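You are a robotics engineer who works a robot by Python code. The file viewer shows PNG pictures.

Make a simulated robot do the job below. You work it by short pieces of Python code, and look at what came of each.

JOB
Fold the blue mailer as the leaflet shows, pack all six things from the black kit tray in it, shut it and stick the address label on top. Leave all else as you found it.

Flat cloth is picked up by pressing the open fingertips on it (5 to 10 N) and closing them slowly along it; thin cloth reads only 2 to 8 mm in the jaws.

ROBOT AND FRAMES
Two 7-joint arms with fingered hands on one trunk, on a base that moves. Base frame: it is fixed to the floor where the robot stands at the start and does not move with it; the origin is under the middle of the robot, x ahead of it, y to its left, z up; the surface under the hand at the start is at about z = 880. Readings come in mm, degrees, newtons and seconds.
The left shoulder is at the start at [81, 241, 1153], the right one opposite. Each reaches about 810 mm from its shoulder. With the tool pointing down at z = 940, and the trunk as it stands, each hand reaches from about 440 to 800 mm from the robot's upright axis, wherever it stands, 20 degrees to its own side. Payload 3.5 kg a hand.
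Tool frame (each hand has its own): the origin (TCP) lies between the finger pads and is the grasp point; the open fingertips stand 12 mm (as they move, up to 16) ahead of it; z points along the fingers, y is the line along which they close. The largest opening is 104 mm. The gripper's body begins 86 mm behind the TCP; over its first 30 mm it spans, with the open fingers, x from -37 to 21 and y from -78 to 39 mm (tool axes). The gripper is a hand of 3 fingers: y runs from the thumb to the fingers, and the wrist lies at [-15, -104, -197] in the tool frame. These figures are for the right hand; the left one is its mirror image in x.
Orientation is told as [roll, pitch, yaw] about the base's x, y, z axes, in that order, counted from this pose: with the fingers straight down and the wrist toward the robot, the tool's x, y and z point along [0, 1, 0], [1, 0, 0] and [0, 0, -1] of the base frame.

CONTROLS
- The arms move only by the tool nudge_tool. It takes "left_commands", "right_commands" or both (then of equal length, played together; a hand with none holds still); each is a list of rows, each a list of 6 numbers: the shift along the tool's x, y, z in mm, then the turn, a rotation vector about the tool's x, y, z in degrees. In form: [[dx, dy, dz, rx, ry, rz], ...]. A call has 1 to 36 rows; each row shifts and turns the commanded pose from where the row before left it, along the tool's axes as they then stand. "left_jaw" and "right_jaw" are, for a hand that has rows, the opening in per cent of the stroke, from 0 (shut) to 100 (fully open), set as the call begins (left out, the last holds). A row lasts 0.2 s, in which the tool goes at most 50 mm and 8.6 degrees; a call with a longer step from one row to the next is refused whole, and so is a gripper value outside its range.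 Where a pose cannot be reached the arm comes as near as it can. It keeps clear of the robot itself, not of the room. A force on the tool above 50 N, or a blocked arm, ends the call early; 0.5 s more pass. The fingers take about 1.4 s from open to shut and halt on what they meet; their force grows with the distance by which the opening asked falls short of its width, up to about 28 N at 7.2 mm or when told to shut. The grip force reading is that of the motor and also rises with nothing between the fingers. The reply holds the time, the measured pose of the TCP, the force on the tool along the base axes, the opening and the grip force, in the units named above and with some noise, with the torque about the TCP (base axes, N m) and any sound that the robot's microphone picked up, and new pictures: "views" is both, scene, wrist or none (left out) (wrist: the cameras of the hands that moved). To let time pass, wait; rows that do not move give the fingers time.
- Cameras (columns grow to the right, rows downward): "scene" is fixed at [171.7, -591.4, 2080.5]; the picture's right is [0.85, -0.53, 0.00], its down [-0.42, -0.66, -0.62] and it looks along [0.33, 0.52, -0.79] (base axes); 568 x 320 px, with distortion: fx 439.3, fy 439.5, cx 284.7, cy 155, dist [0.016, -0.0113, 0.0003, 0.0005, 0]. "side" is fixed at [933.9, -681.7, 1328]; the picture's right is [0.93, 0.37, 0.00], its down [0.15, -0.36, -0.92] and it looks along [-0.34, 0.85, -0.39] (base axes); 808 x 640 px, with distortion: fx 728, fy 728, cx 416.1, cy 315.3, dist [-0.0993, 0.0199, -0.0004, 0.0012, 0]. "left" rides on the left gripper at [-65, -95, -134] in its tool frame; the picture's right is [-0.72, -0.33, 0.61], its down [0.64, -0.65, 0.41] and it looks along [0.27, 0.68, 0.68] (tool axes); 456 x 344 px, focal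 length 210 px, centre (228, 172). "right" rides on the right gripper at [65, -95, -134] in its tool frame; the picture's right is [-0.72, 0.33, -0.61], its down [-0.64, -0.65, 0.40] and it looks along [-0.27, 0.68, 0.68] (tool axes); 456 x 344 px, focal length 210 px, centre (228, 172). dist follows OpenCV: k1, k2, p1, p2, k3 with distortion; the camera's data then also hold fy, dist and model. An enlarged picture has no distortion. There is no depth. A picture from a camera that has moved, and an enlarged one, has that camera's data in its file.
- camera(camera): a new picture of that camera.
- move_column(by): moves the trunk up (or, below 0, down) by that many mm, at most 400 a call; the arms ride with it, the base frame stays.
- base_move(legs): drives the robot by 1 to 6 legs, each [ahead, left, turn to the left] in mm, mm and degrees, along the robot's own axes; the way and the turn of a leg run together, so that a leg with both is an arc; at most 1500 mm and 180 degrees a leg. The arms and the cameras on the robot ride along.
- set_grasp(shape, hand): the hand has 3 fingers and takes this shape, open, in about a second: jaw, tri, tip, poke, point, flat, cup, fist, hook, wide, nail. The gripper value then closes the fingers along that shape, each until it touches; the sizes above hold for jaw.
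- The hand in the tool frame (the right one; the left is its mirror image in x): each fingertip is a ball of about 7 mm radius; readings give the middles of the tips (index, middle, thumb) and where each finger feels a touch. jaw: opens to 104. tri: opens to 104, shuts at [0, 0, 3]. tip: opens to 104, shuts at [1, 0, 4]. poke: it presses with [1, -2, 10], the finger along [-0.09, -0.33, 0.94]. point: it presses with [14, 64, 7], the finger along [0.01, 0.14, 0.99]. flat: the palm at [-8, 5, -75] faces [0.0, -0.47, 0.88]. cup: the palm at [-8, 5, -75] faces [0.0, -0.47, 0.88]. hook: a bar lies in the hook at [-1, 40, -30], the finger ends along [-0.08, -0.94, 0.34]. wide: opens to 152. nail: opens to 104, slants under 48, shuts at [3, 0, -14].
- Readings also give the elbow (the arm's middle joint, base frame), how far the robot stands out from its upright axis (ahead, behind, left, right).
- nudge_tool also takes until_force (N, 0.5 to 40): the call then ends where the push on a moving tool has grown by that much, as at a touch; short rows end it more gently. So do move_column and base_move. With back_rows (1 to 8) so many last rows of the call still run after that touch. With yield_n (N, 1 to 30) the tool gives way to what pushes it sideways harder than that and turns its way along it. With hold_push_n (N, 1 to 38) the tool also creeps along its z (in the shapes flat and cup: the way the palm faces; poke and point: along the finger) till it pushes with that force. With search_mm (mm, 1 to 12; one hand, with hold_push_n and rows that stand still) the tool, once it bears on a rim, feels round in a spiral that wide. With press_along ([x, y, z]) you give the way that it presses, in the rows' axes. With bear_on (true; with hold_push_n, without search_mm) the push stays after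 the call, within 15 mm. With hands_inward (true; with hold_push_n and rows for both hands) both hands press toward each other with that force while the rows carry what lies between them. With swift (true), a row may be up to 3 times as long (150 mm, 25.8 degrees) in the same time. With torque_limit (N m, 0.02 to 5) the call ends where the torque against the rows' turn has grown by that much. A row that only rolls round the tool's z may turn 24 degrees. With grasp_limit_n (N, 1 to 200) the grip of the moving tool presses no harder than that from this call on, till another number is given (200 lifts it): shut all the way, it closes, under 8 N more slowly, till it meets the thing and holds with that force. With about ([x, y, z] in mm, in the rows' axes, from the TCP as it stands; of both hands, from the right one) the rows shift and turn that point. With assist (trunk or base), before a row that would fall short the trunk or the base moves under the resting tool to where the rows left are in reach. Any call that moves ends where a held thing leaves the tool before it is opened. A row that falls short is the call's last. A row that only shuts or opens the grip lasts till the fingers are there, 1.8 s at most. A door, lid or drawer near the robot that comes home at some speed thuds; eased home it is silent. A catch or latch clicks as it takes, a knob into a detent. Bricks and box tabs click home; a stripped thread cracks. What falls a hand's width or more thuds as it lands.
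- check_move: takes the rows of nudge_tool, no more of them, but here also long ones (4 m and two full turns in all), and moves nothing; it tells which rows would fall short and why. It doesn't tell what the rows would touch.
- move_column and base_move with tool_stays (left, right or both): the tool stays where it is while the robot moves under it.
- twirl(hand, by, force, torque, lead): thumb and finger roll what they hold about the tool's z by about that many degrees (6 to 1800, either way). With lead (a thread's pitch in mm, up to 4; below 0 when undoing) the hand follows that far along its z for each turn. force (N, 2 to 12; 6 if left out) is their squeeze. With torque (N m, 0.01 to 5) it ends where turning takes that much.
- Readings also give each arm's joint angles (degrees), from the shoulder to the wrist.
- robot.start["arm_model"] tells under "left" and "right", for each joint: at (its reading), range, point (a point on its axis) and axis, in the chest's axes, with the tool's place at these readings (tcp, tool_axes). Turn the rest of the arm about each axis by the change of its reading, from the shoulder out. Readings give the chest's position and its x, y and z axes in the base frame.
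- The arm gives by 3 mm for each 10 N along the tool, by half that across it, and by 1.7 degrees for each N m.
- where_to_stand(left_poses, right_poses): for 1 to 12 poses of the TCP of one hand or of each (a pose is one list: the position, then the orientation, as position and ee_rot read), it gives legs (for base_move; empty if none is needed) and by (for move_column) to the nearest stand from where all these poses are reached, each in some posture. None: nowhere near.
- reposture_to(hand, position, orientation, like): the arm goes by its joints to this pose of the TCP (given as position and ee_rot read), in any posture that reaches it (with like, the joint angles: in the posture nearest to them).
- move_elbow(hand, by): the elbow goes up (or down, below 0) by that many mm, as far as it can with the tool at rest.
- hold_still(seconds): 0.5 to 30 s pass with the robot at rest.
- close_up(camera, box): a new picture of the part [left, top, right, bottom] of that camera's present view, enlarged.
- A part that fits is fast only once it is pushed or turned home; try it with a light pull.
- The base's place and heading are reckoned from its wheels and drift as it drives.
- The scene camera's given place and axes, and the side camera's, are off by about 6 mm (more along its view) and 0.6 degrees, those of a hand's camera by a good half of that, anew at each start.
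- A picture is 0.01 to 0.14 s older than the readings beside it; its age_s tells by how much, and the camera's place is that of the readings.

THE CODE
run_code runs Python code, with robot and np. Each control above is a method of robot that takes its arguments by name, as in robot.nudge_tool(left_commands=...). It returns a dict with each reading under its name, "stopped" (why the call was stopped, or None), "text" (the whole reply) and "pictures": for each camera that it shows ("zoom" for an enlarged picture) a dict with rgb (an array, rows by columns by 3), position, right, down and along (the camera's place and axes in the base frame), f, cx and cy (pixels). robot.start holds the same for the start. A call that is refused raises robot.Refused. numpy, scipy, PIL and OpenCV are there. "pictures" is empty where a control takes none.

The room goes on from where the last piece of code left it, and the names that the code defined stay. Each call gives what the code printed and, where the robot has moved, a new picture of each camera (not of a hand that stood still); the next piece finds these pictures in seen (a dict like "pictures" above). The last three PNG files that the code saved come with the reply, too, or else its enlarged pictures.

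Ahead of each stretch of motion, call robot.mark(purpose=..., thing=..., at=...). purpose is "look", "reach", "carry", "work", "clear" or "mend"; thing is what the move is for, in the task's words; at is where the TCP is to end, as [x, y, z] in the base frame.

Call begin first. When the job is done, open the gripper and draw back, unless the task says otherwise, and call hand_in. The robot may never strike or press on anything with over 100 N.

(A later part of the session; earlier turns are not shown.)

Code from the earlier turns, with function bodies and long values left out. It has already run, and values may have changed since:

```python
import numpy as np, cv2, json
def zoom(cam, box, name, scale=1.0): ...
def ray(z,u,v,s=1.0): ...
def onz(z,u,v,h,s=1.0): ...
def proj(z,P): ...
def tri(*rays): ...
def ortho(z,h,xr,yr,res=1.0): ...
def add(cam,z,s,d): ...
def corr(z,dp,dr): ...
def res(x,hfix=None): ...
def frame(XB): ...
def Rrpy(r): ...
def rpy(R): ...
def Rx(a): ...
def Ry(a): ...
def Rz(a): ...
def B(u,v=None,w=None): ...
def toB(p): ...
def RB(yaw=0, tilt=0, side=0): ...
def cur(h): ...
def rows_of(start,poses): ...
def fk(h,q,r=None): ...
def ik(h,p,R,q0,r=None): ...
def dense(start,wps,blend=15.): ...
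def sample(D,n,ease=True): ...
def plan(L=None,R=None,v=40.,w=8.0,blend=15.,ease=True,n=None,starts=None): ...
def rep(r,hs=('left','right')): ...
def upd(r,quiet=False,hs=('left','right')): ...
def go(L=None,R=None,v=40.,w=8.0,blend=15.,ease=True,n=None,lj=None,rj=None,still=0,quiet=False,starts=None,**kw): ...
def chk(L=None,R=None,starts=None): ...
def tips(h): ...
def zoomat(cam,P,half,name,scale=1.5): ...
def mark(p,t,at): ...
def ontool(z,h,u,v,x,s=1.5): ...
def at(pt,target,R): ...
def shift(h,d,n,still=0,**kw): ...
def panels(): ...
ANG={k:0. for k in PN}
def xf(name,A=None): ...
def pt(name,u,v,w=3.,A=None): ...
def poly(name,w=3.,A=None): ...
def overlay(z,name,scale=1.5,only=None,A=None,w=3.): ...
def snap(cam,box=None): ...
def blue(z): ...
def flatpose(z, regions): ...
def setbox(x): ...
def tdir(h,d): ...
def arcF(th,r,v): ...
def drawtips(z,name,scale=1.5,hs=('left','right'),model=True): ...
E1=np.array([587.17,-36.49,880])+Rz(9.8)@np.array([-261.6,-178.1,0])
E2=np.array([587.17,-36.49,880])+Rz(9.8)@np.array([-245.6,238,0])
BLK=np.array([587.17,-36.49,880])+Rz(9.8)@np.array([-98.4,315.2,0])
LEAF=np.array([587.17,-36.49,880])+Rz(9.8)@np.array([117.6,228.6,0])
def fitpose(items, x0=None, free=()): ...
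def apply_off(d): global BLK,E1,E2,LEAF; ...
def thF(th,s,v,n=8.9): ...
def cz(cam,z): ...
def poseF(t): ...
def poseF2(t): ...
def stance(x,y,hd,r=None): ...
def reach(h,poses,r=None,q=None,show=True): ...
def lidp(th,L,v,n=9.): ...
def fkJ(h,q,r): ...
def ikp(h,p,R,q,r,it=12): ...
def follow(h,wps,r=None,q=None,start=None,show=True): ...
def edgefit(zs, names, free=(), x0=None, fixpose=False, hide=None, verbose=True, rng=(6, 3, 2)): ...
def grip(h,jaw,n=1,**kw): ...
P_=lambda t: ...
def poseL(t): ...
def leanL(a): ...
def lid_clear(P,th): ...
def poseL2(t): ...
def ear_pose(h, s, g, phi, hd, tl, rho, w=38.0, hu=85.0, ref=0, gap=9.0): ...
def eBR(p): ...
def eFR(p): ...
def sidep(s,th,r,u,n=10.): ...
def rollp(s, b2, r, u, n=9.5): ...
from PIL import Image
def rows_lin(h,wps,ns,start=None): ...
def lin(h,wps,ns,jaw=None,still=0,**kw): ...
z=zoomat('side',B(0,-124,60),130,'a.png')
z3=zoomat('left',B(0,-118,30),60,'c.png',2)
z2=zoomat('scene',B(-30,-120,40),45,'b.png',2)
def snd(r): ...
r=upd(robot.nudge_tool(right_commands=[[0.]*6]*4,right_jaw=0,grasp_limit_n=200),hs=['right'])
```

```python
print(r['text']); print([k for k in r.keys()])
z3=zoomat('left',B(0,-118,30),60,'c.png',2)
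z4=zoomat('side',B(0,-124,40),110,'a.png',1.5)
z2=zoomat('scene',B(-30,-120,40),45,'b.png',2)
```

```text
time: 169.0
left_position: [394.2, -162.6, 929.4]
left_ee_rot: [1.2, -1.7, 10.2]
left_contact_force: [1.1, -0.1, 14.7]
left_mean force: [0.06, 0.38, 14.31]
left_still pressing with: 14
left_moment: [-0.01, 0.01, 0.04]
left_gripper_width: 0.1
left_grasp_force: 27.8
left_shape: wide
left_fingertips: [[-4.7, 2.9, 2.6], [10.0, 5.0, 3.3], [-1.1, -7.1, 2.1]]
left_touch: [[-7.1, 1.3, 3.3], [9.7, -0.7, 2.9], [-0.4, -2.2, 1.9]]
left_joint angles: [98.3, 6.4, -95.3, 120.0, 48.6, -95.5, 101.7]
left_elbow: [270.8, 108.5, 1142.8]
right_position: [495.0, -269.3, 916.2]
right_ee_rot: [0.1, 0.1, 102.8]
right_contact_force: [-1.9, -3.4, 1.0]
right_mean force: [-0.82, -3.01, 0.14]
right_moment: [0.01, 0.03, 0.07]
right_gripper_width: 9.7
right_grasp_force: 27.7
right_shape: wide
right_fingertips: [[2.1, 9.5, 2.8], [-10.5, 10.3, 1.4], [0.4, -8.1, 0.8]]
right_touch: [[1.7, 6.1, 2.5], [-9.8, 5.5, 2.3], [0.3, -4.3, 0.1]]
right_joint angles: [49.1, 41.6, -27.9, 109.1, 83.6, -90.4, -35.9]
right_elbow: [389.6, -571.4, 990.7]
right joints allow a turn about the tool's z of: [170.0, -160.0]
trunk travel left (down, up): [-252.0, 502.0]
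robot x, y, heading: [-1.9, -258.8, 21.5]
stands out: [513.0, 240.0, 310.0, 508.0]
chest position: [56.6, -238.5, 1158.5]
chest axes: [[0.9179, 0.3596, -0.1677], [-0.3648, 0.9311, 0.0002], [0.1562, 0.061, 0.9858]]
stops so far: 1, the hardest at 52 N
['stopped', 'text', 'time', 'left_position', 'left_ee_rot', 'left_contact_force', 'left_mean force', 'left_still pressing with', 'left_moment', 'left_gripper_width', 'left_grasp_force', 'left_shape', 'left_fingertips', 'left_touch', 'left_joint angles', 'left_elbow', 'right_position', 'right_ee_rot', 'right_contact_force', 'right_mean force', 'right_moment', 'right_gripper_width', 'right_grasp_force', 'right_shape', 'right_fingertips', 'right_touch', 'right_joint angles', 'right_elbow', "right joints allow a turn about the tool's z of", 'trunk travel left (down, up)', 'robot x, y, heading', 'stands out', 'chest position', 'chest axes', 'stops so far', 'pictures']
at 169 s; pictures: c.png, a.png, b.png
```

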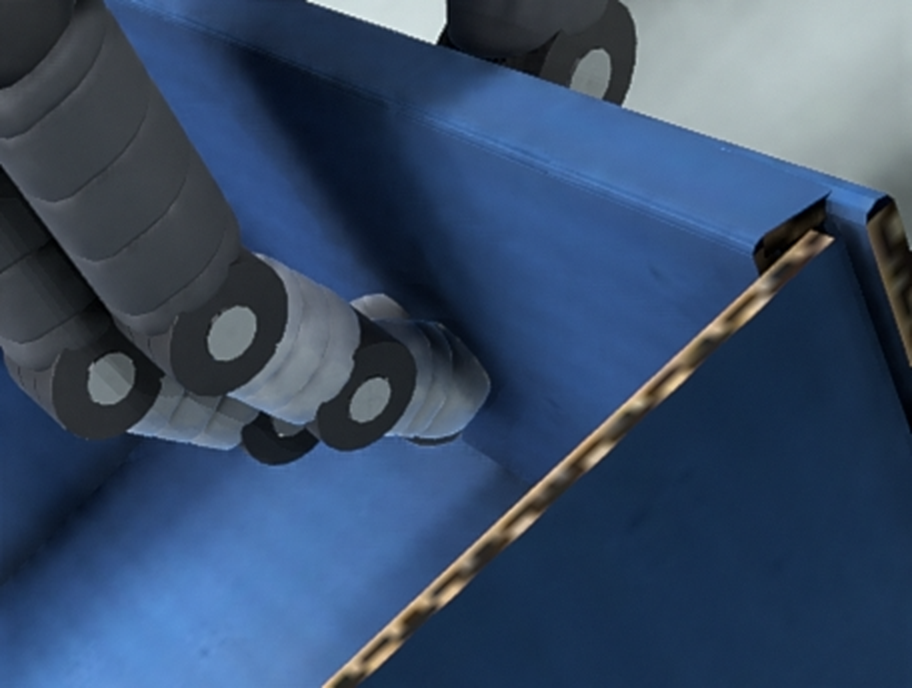

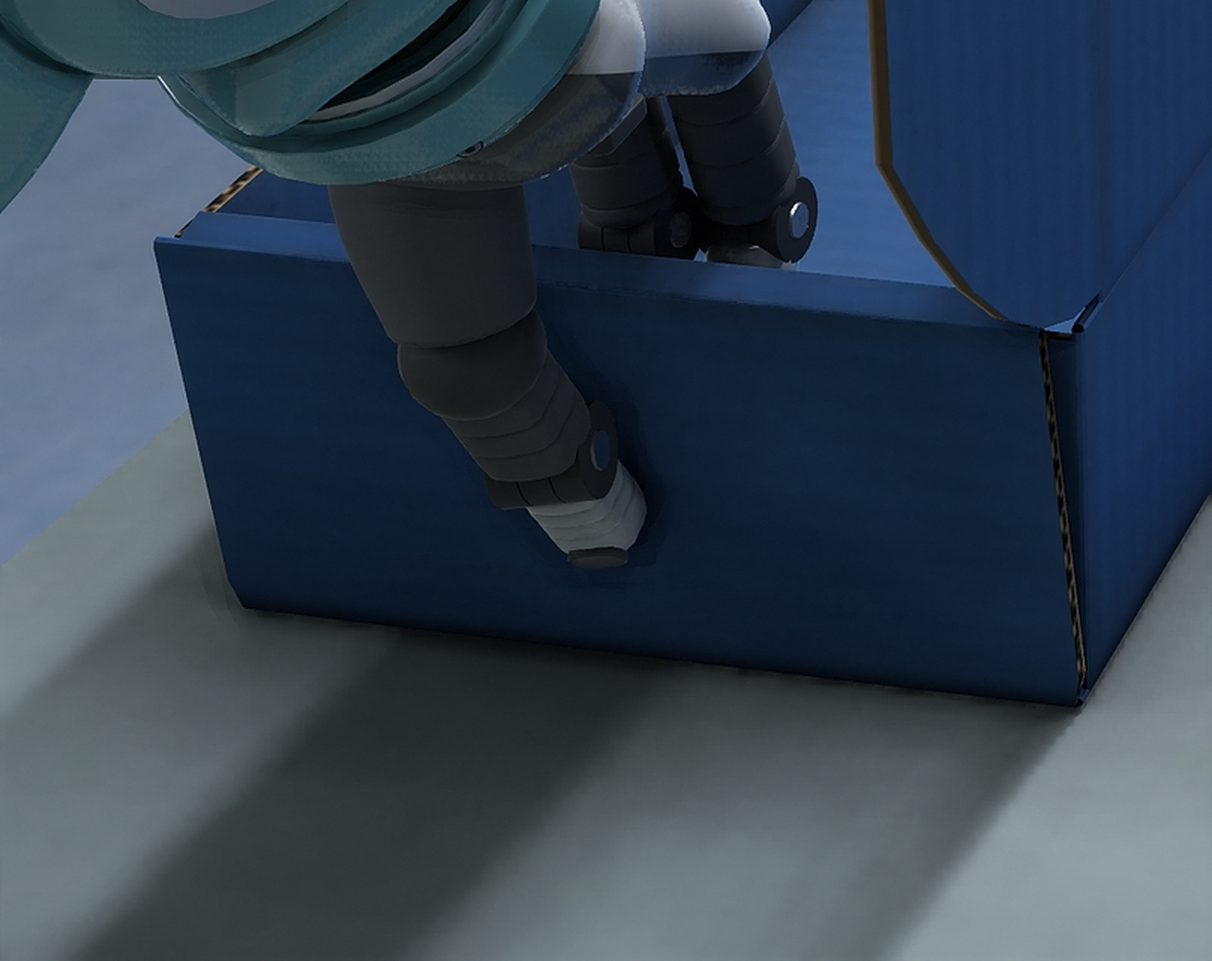

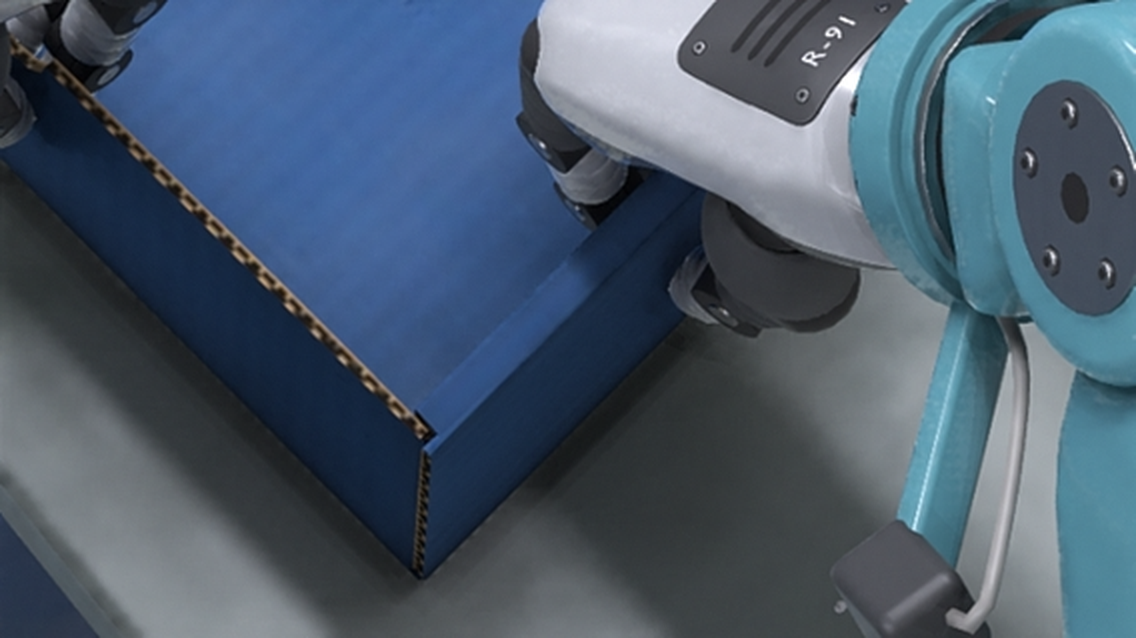

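```python
r=shift('right',[0,1,-9],4,still=2,until_force=28)
print(r['right_fingertips'], np.round(toB(tips('right')),1)); snd(r)
z3=zoomat('left',B(0,-118,30),60,'c.png',2)
z4=zoomat('side',B(0,-124,40),110,'a.png',1.5)
z2=zoomat('scene',B(-30,-120,40),45,'b.png',2)
```

```text
t 170.5 stopped: None
  left B [-78.7   2.4  49.4] rpyB [ 1.  -1.8 -2.3] F_B [ 2.  -0.7 13.9] w 0.1 g 27.7 q [98, 6, -95, 120, 49, -96, 102]
  right B [  -1.2 -122.3   36.8] rpyB [-0.3 -0.2 90.2] F_B [-1.5 -6.9 16.4] w 9.5 g 28.2 q [49, 42, -28, 109, 83, -90, -36]
   | left_mean force: [1.67, 0.04, 13.45]
   | left_still pressing with: 14
   | left_touch: [[-5.7, 1.2, 3.1], [10.6, 0.4, 3.0], [-0.9, -1.4, 2.3]]
   | right_mean force: [-2.27, -7.64, 16.28]
   | right_touch: [[6.7, 5.5, 3.0], [-10.6, 5.0, 1.5], [0.7, -4.3, 1.3]]
   | right joints allow a turn about the tool's z of: [100.0, -160.0]
   | stops so far: 1, the hardest at 52 N
[[6.7, 9.1, 3.4], [-10.5, 10.3, 1.4], [0.7, -9.1, 0.5]] [[  -8.  -113.2   33.4]
 [   9.2 -111.9   35.5]
 [  -1.9 -131.4   36.3]]
SOUND []
at 170 s; pictures: scene, side, c.png, a.png, b.png
```

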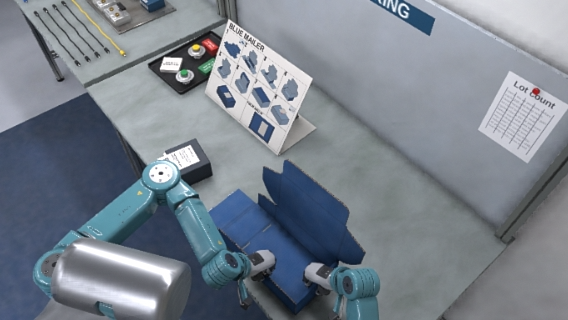

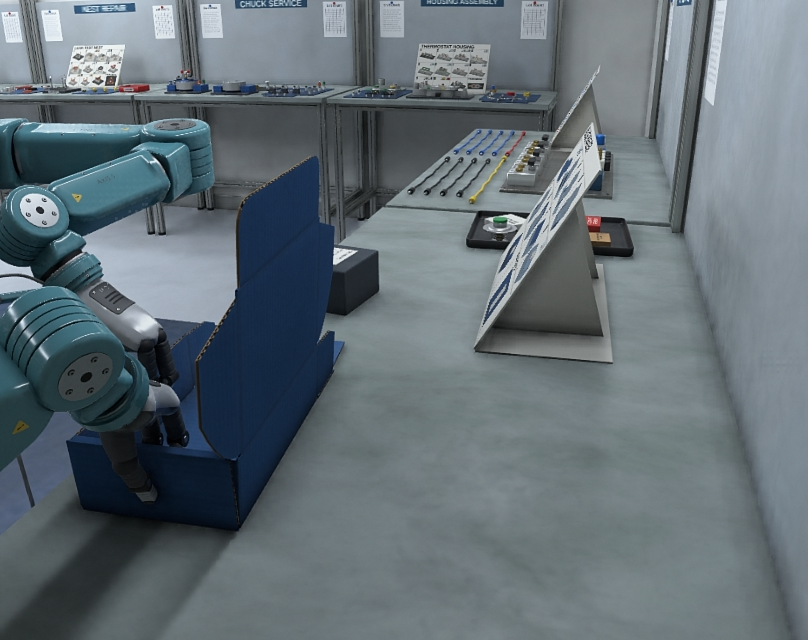

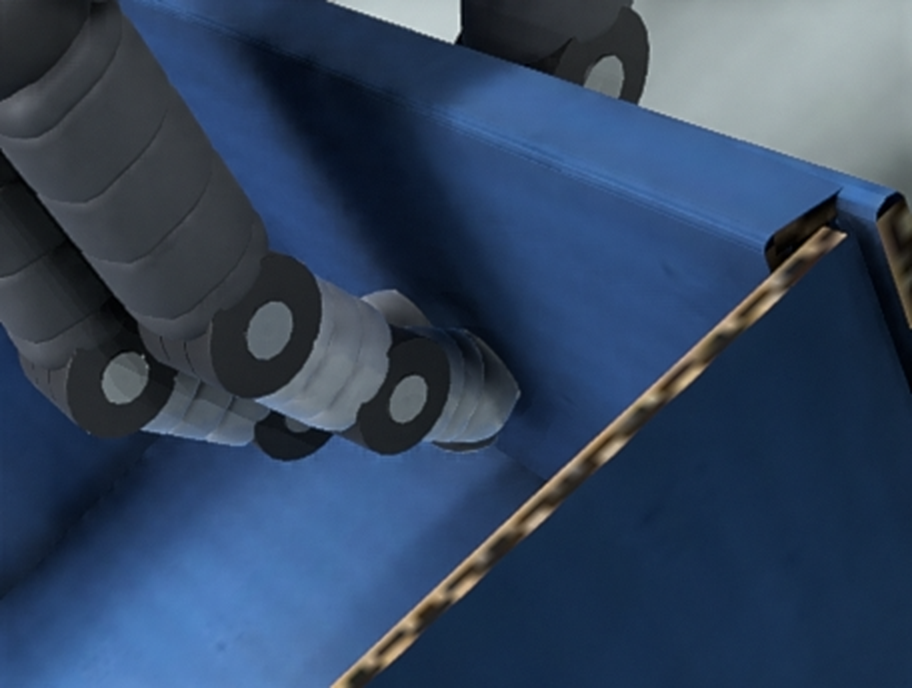

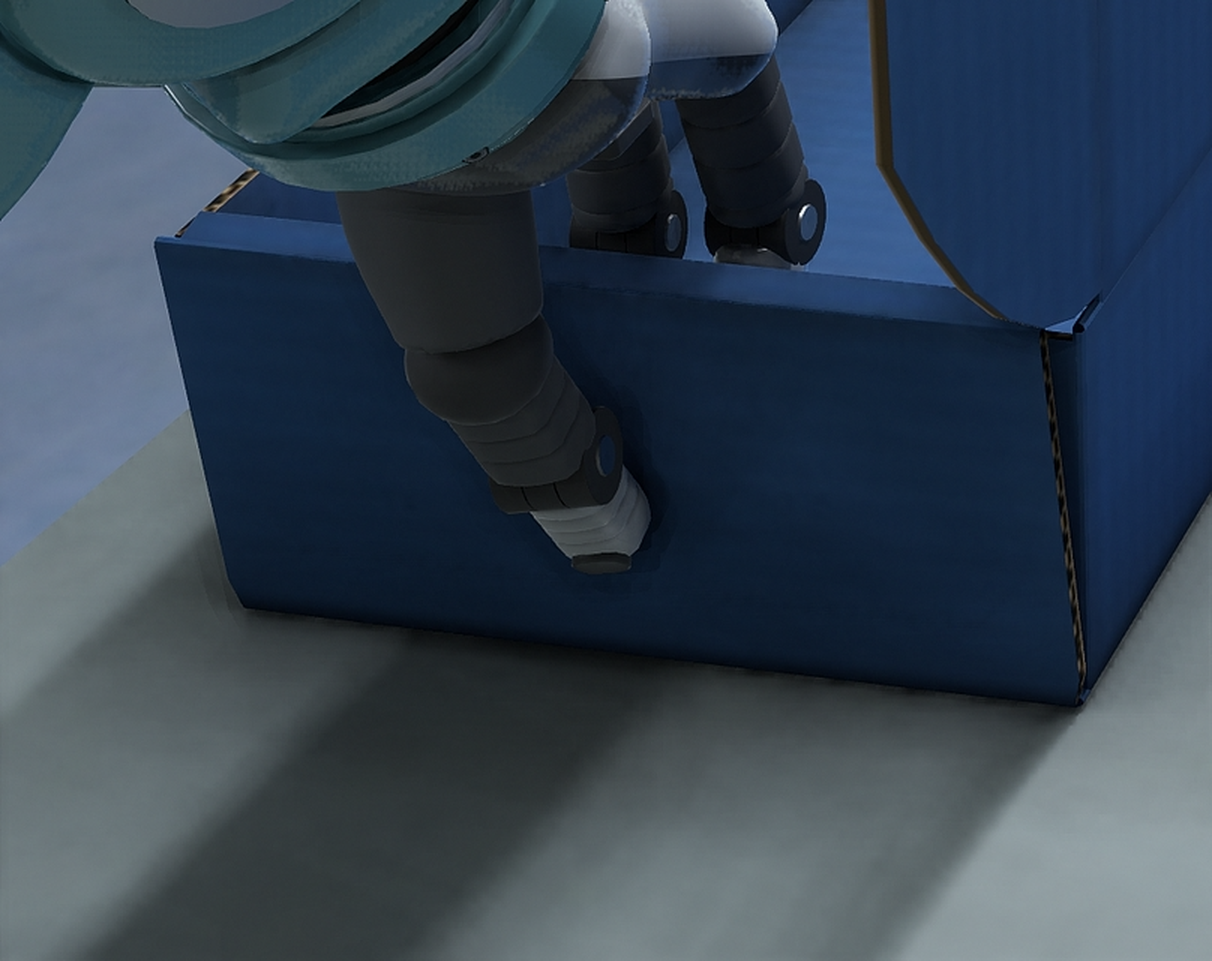

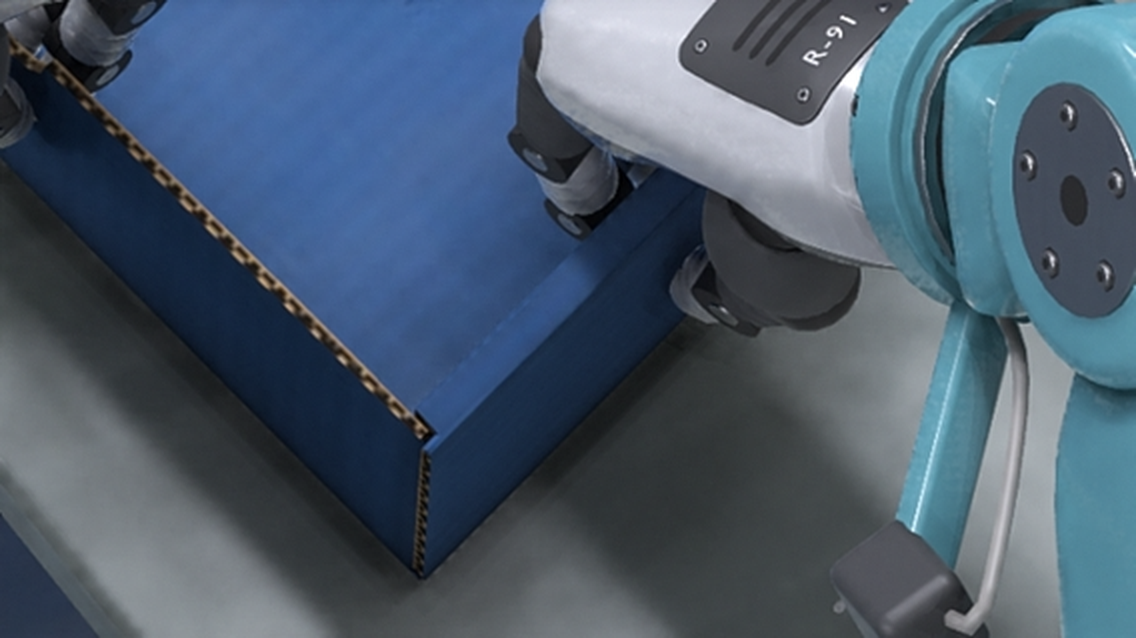

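```python
ANG.update(oR=90,bR=90,iR=90,eFR=90,eBR=90,back=86,front=90)
z3=zoomat('left',B(-20,-118,50),80,'c.png',2.5); overlay(z3,'c.png',2.5,only=['oR','bR','iR','front'],w=0.)
z4=zoomat('side',B(0,-124,40),110,'a.png',1.5); overlay(z4,'a.png',1.5,only=['oR','bR','back','front'],w=0.)
z2=zoomat('right',B(-60,-120,70),60,'b.png',2); 
```

```text
at 170 s; pictures: c.png, a.png, b.png
```

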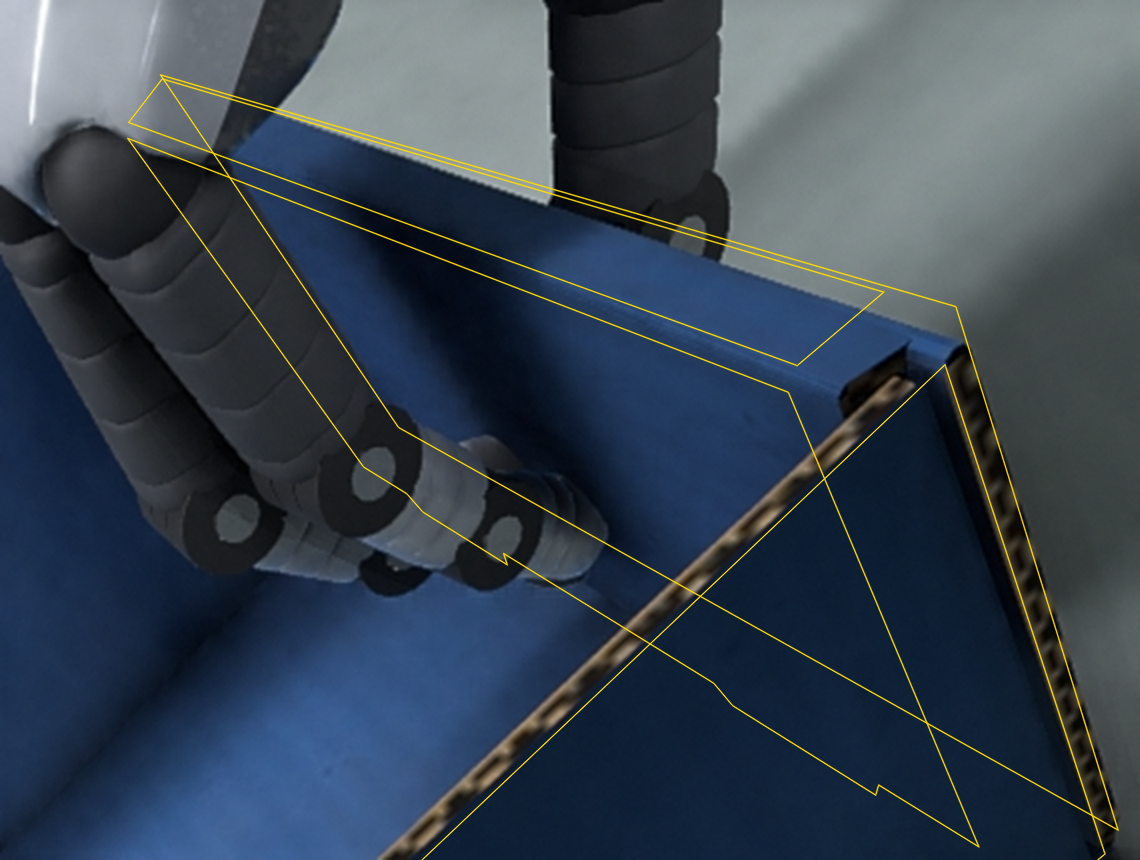

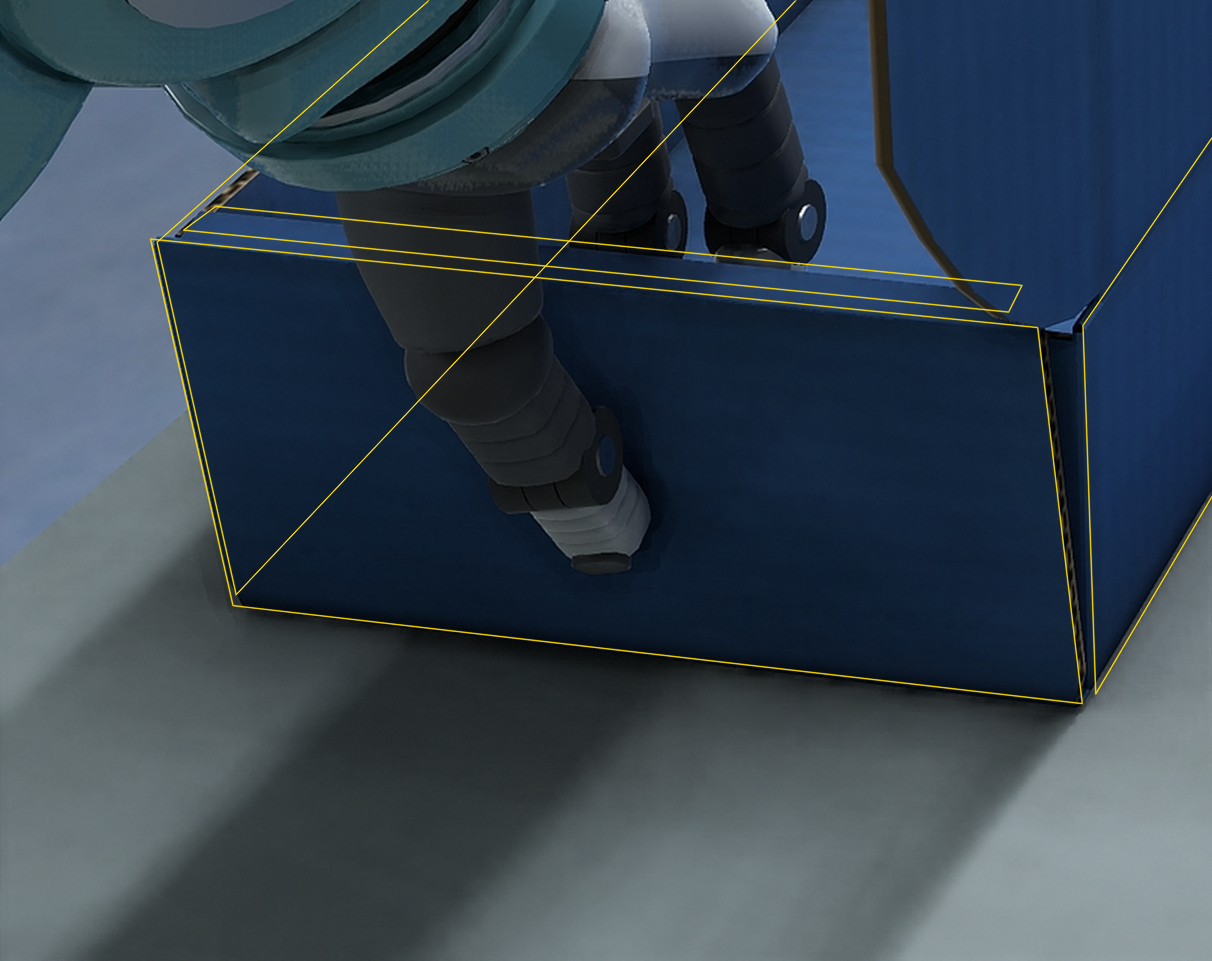

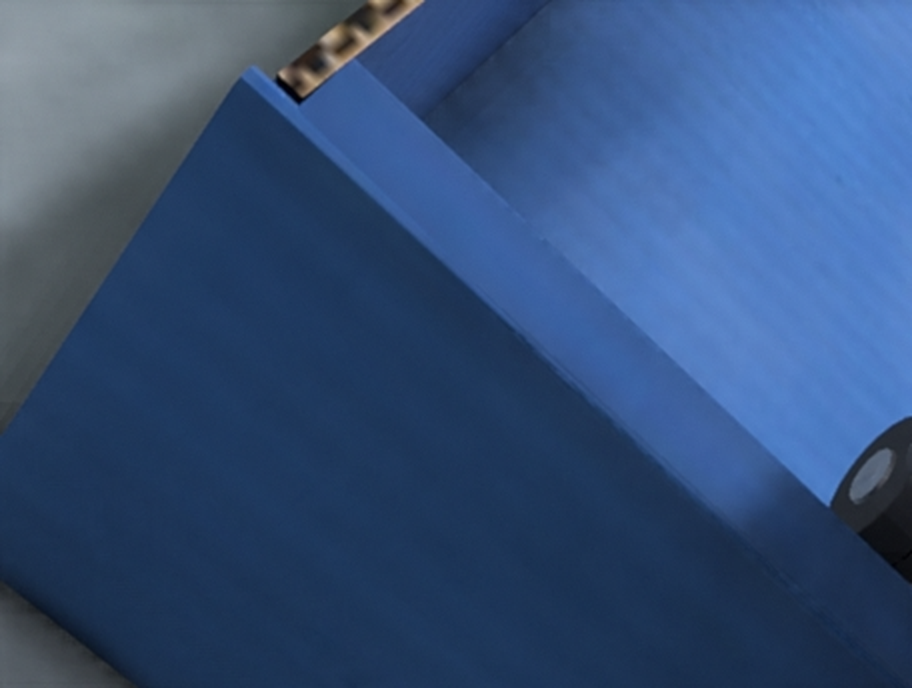

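```python
mark('clear','right side wall of the mailer',B(-2,-122,38))
r=shift('right',[0,-1,9],1,still=2,right_jaw=22)
print(r['right_fingertips'], np.round(toB(tips('right')),1)); snd(r)
z3=zoomat('left',B(0,-118,30),60,'c.png',2)
z4=zoomat('side',B(0,-124,40),110,'a.png',1.5)
z2=zoomat('scene',B(-30,-120,40),45,'b.png',2)
```

```text
t 171.5 stopped: None
  left B [-78.8   1.9  49.8] rpyB [ 1.1 -1.7 -2.4] F_B [-0.2 -0.5 13.8] w 0.1 g 28.3 q [98, 6, -95, 120, 49, -96, 102]
  right B [  -2.5 -121.1   37.5] rpyB [-0.1  0.  90.1] F_B [ 0.5 -0.9  0.4] w 29.3 g 0.1 q [49, 41, -28, 109, 83, -90, -36]
   | left_mean force: [-0.29, -0.67, 14.13]
   | left_still pressing with: 14
   | left_touch: [[-5.2, 1.0, 2.7], [10.1, -0.5, 3.3], [-1.2, -1.5, 3.5]]
   | right_mean force: [0.55, -1.21, 0.67]
   | right joints allow a turn about the tool's z of: [170.0, -160.0]
   | stops so far: 1, the hardest at 52 N
[[6.9, 20.1, 2.8], [-11.1, 20.1, 3.1], [0.9, -21.2, 2.1]] [[  -9.5 -101.    34.7]
 [   8.5 -100.9   34.4]
 [  -3.4 -142.3   35.4]]
SOUND []
at 172 s; pictures: scene, right, side, c.png, a.png, b.png
```

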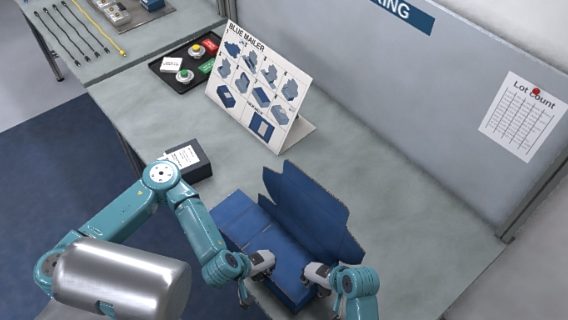

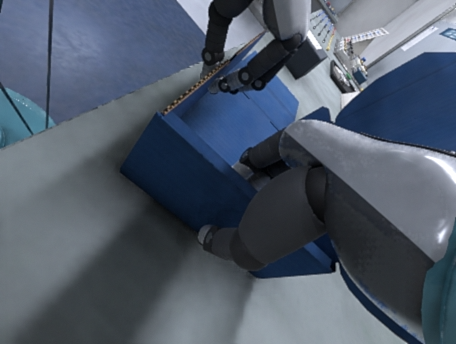

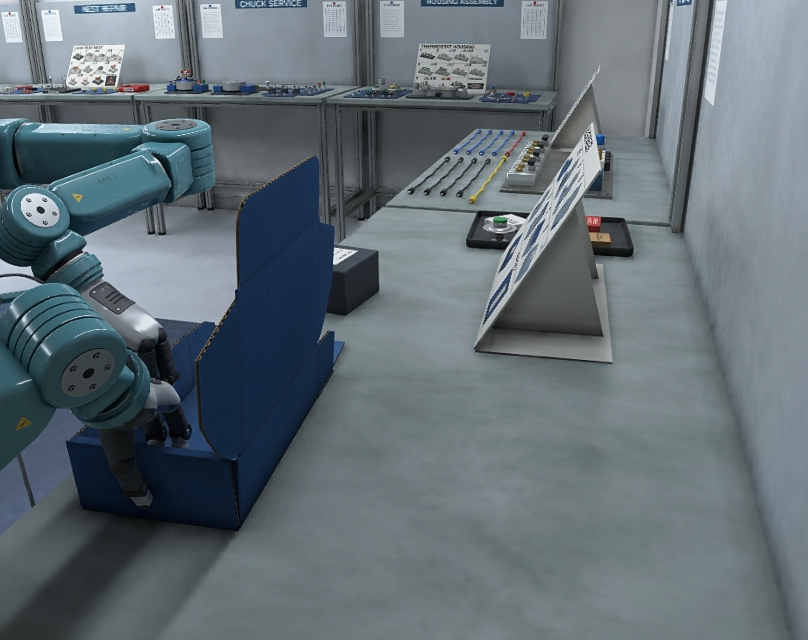

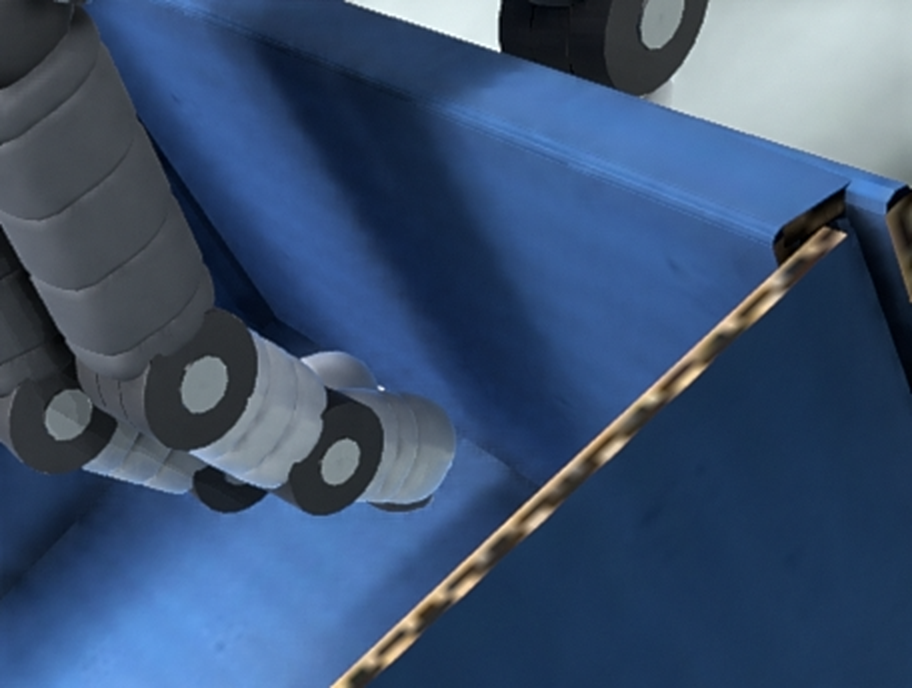

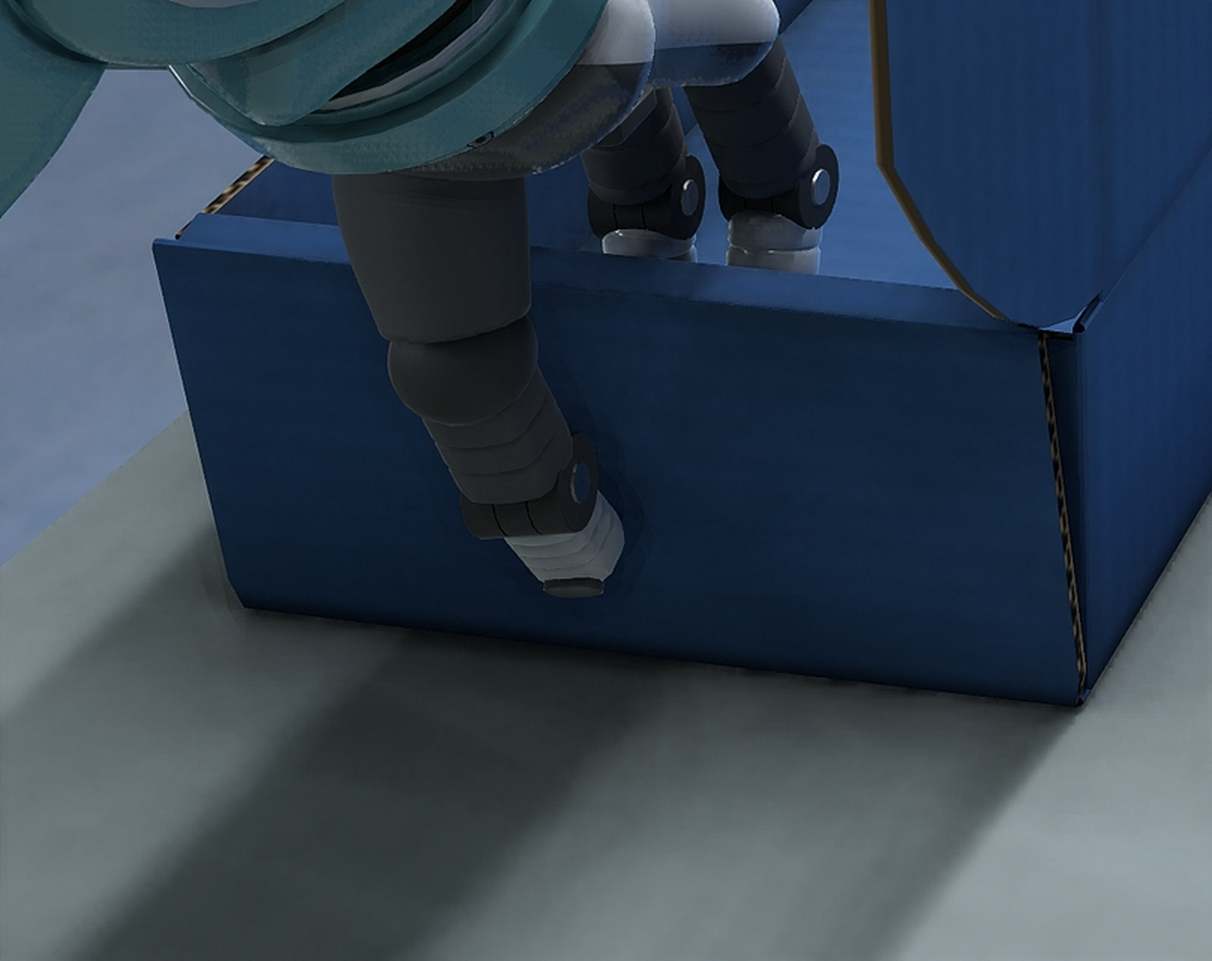

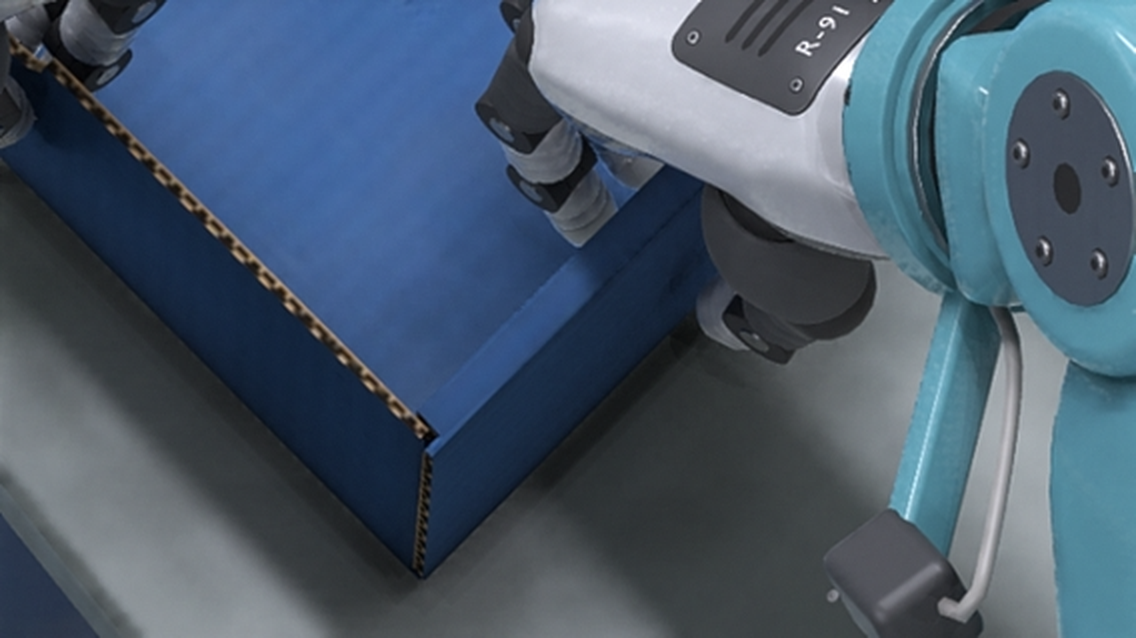

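```python
import linecache
ks=[k for k in linecache.cache.keys() if not k.endswith('.py') or 'site-packages' not in k and 'lib/python' not in k]
print(len(ks),ks[-8:])
print(eBR.__code__.co_filename, sidep.__code__.co_filename)
```

```text
88 ['code80', 'code81', 'code82', 'code83', 'code84', 'code85', 'code86', 'code87']
code63 code66
at 172 s; pictures: none, as the robot has not moved
```

```python
zc=snap('scene')
def orthoB(z,h,ur,vr,res=1.0,grid=100):
    us=np.arange(ur[1],ur[0],-res); vs=np.arange(vr[1],vr[0],-res)
    U,V=np.meshgrid(us,vs,indexing='ij')
    P=B(np.stack([U.ravel(),V.ravel(),np.full(U.size,h)],1))
    uv=proj(z,P).astype(np.float32)
    im=cv2.remap(z['rgb'],uv[:,0].reshape(U.shape),uv[:,1].reshape(U.shape),cv2.INTER_CUBIC)
    im=np.ascontiguousarray(im)
    if grid:
        for u in range(int(np.ceil(ur[0]/grid))*grid,int(ur[1]),grid):
            y=int((ur[1]-u)/res); ov=im.copy(); cv2.line(ov,(0,y),(im.shape[1],y),(255,255,0),1); im=cv2.addWeighted(ov,.35,im,.65,0); cv2.putText(im,str(u),(2,y-2),0,.4,(255,60,0),1)
        for v in range(int(np.ceil(vr[0]/grid))*grid,int(vr[1]),grid):
            x=int((vr[1]-v)/res); ov=im.copy(); cv2.line(ov,(x,0),(x,im.shape[0]),(255,255,0),1); im=cv2.addWeighted(ov,.35,im,.65,0); cv2.putText(im,str(v),(x+2,im.shape[0]-4),0,.4,(255,60,0),1)
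    return im
Image.fromarray(orthoB(zc,0,(-300,750),(-500,1150),1.2)).save('a.png')
zb=zoomat('scene',B(0,450,60),45,'b.png',2)
Image.fromarray(orthoB(zb,75,(-150,120),(330,560),0.35,50)).save('c.png')
print(toB(np.r_[BLK[:2],880]),toB(np.r_[LEAF[:2],880]),toB(np.r_[E1[:2],880]),toB(np.r_[E2[:2],880]))
```

```text
[ 52.9 393.7   0. ] [264.4 296.8   0. ] [-133.9  -91.2    0. ] [-97.9 323.6   0. ]
at 172 s; pictures: a.png, b.png, c.png
```

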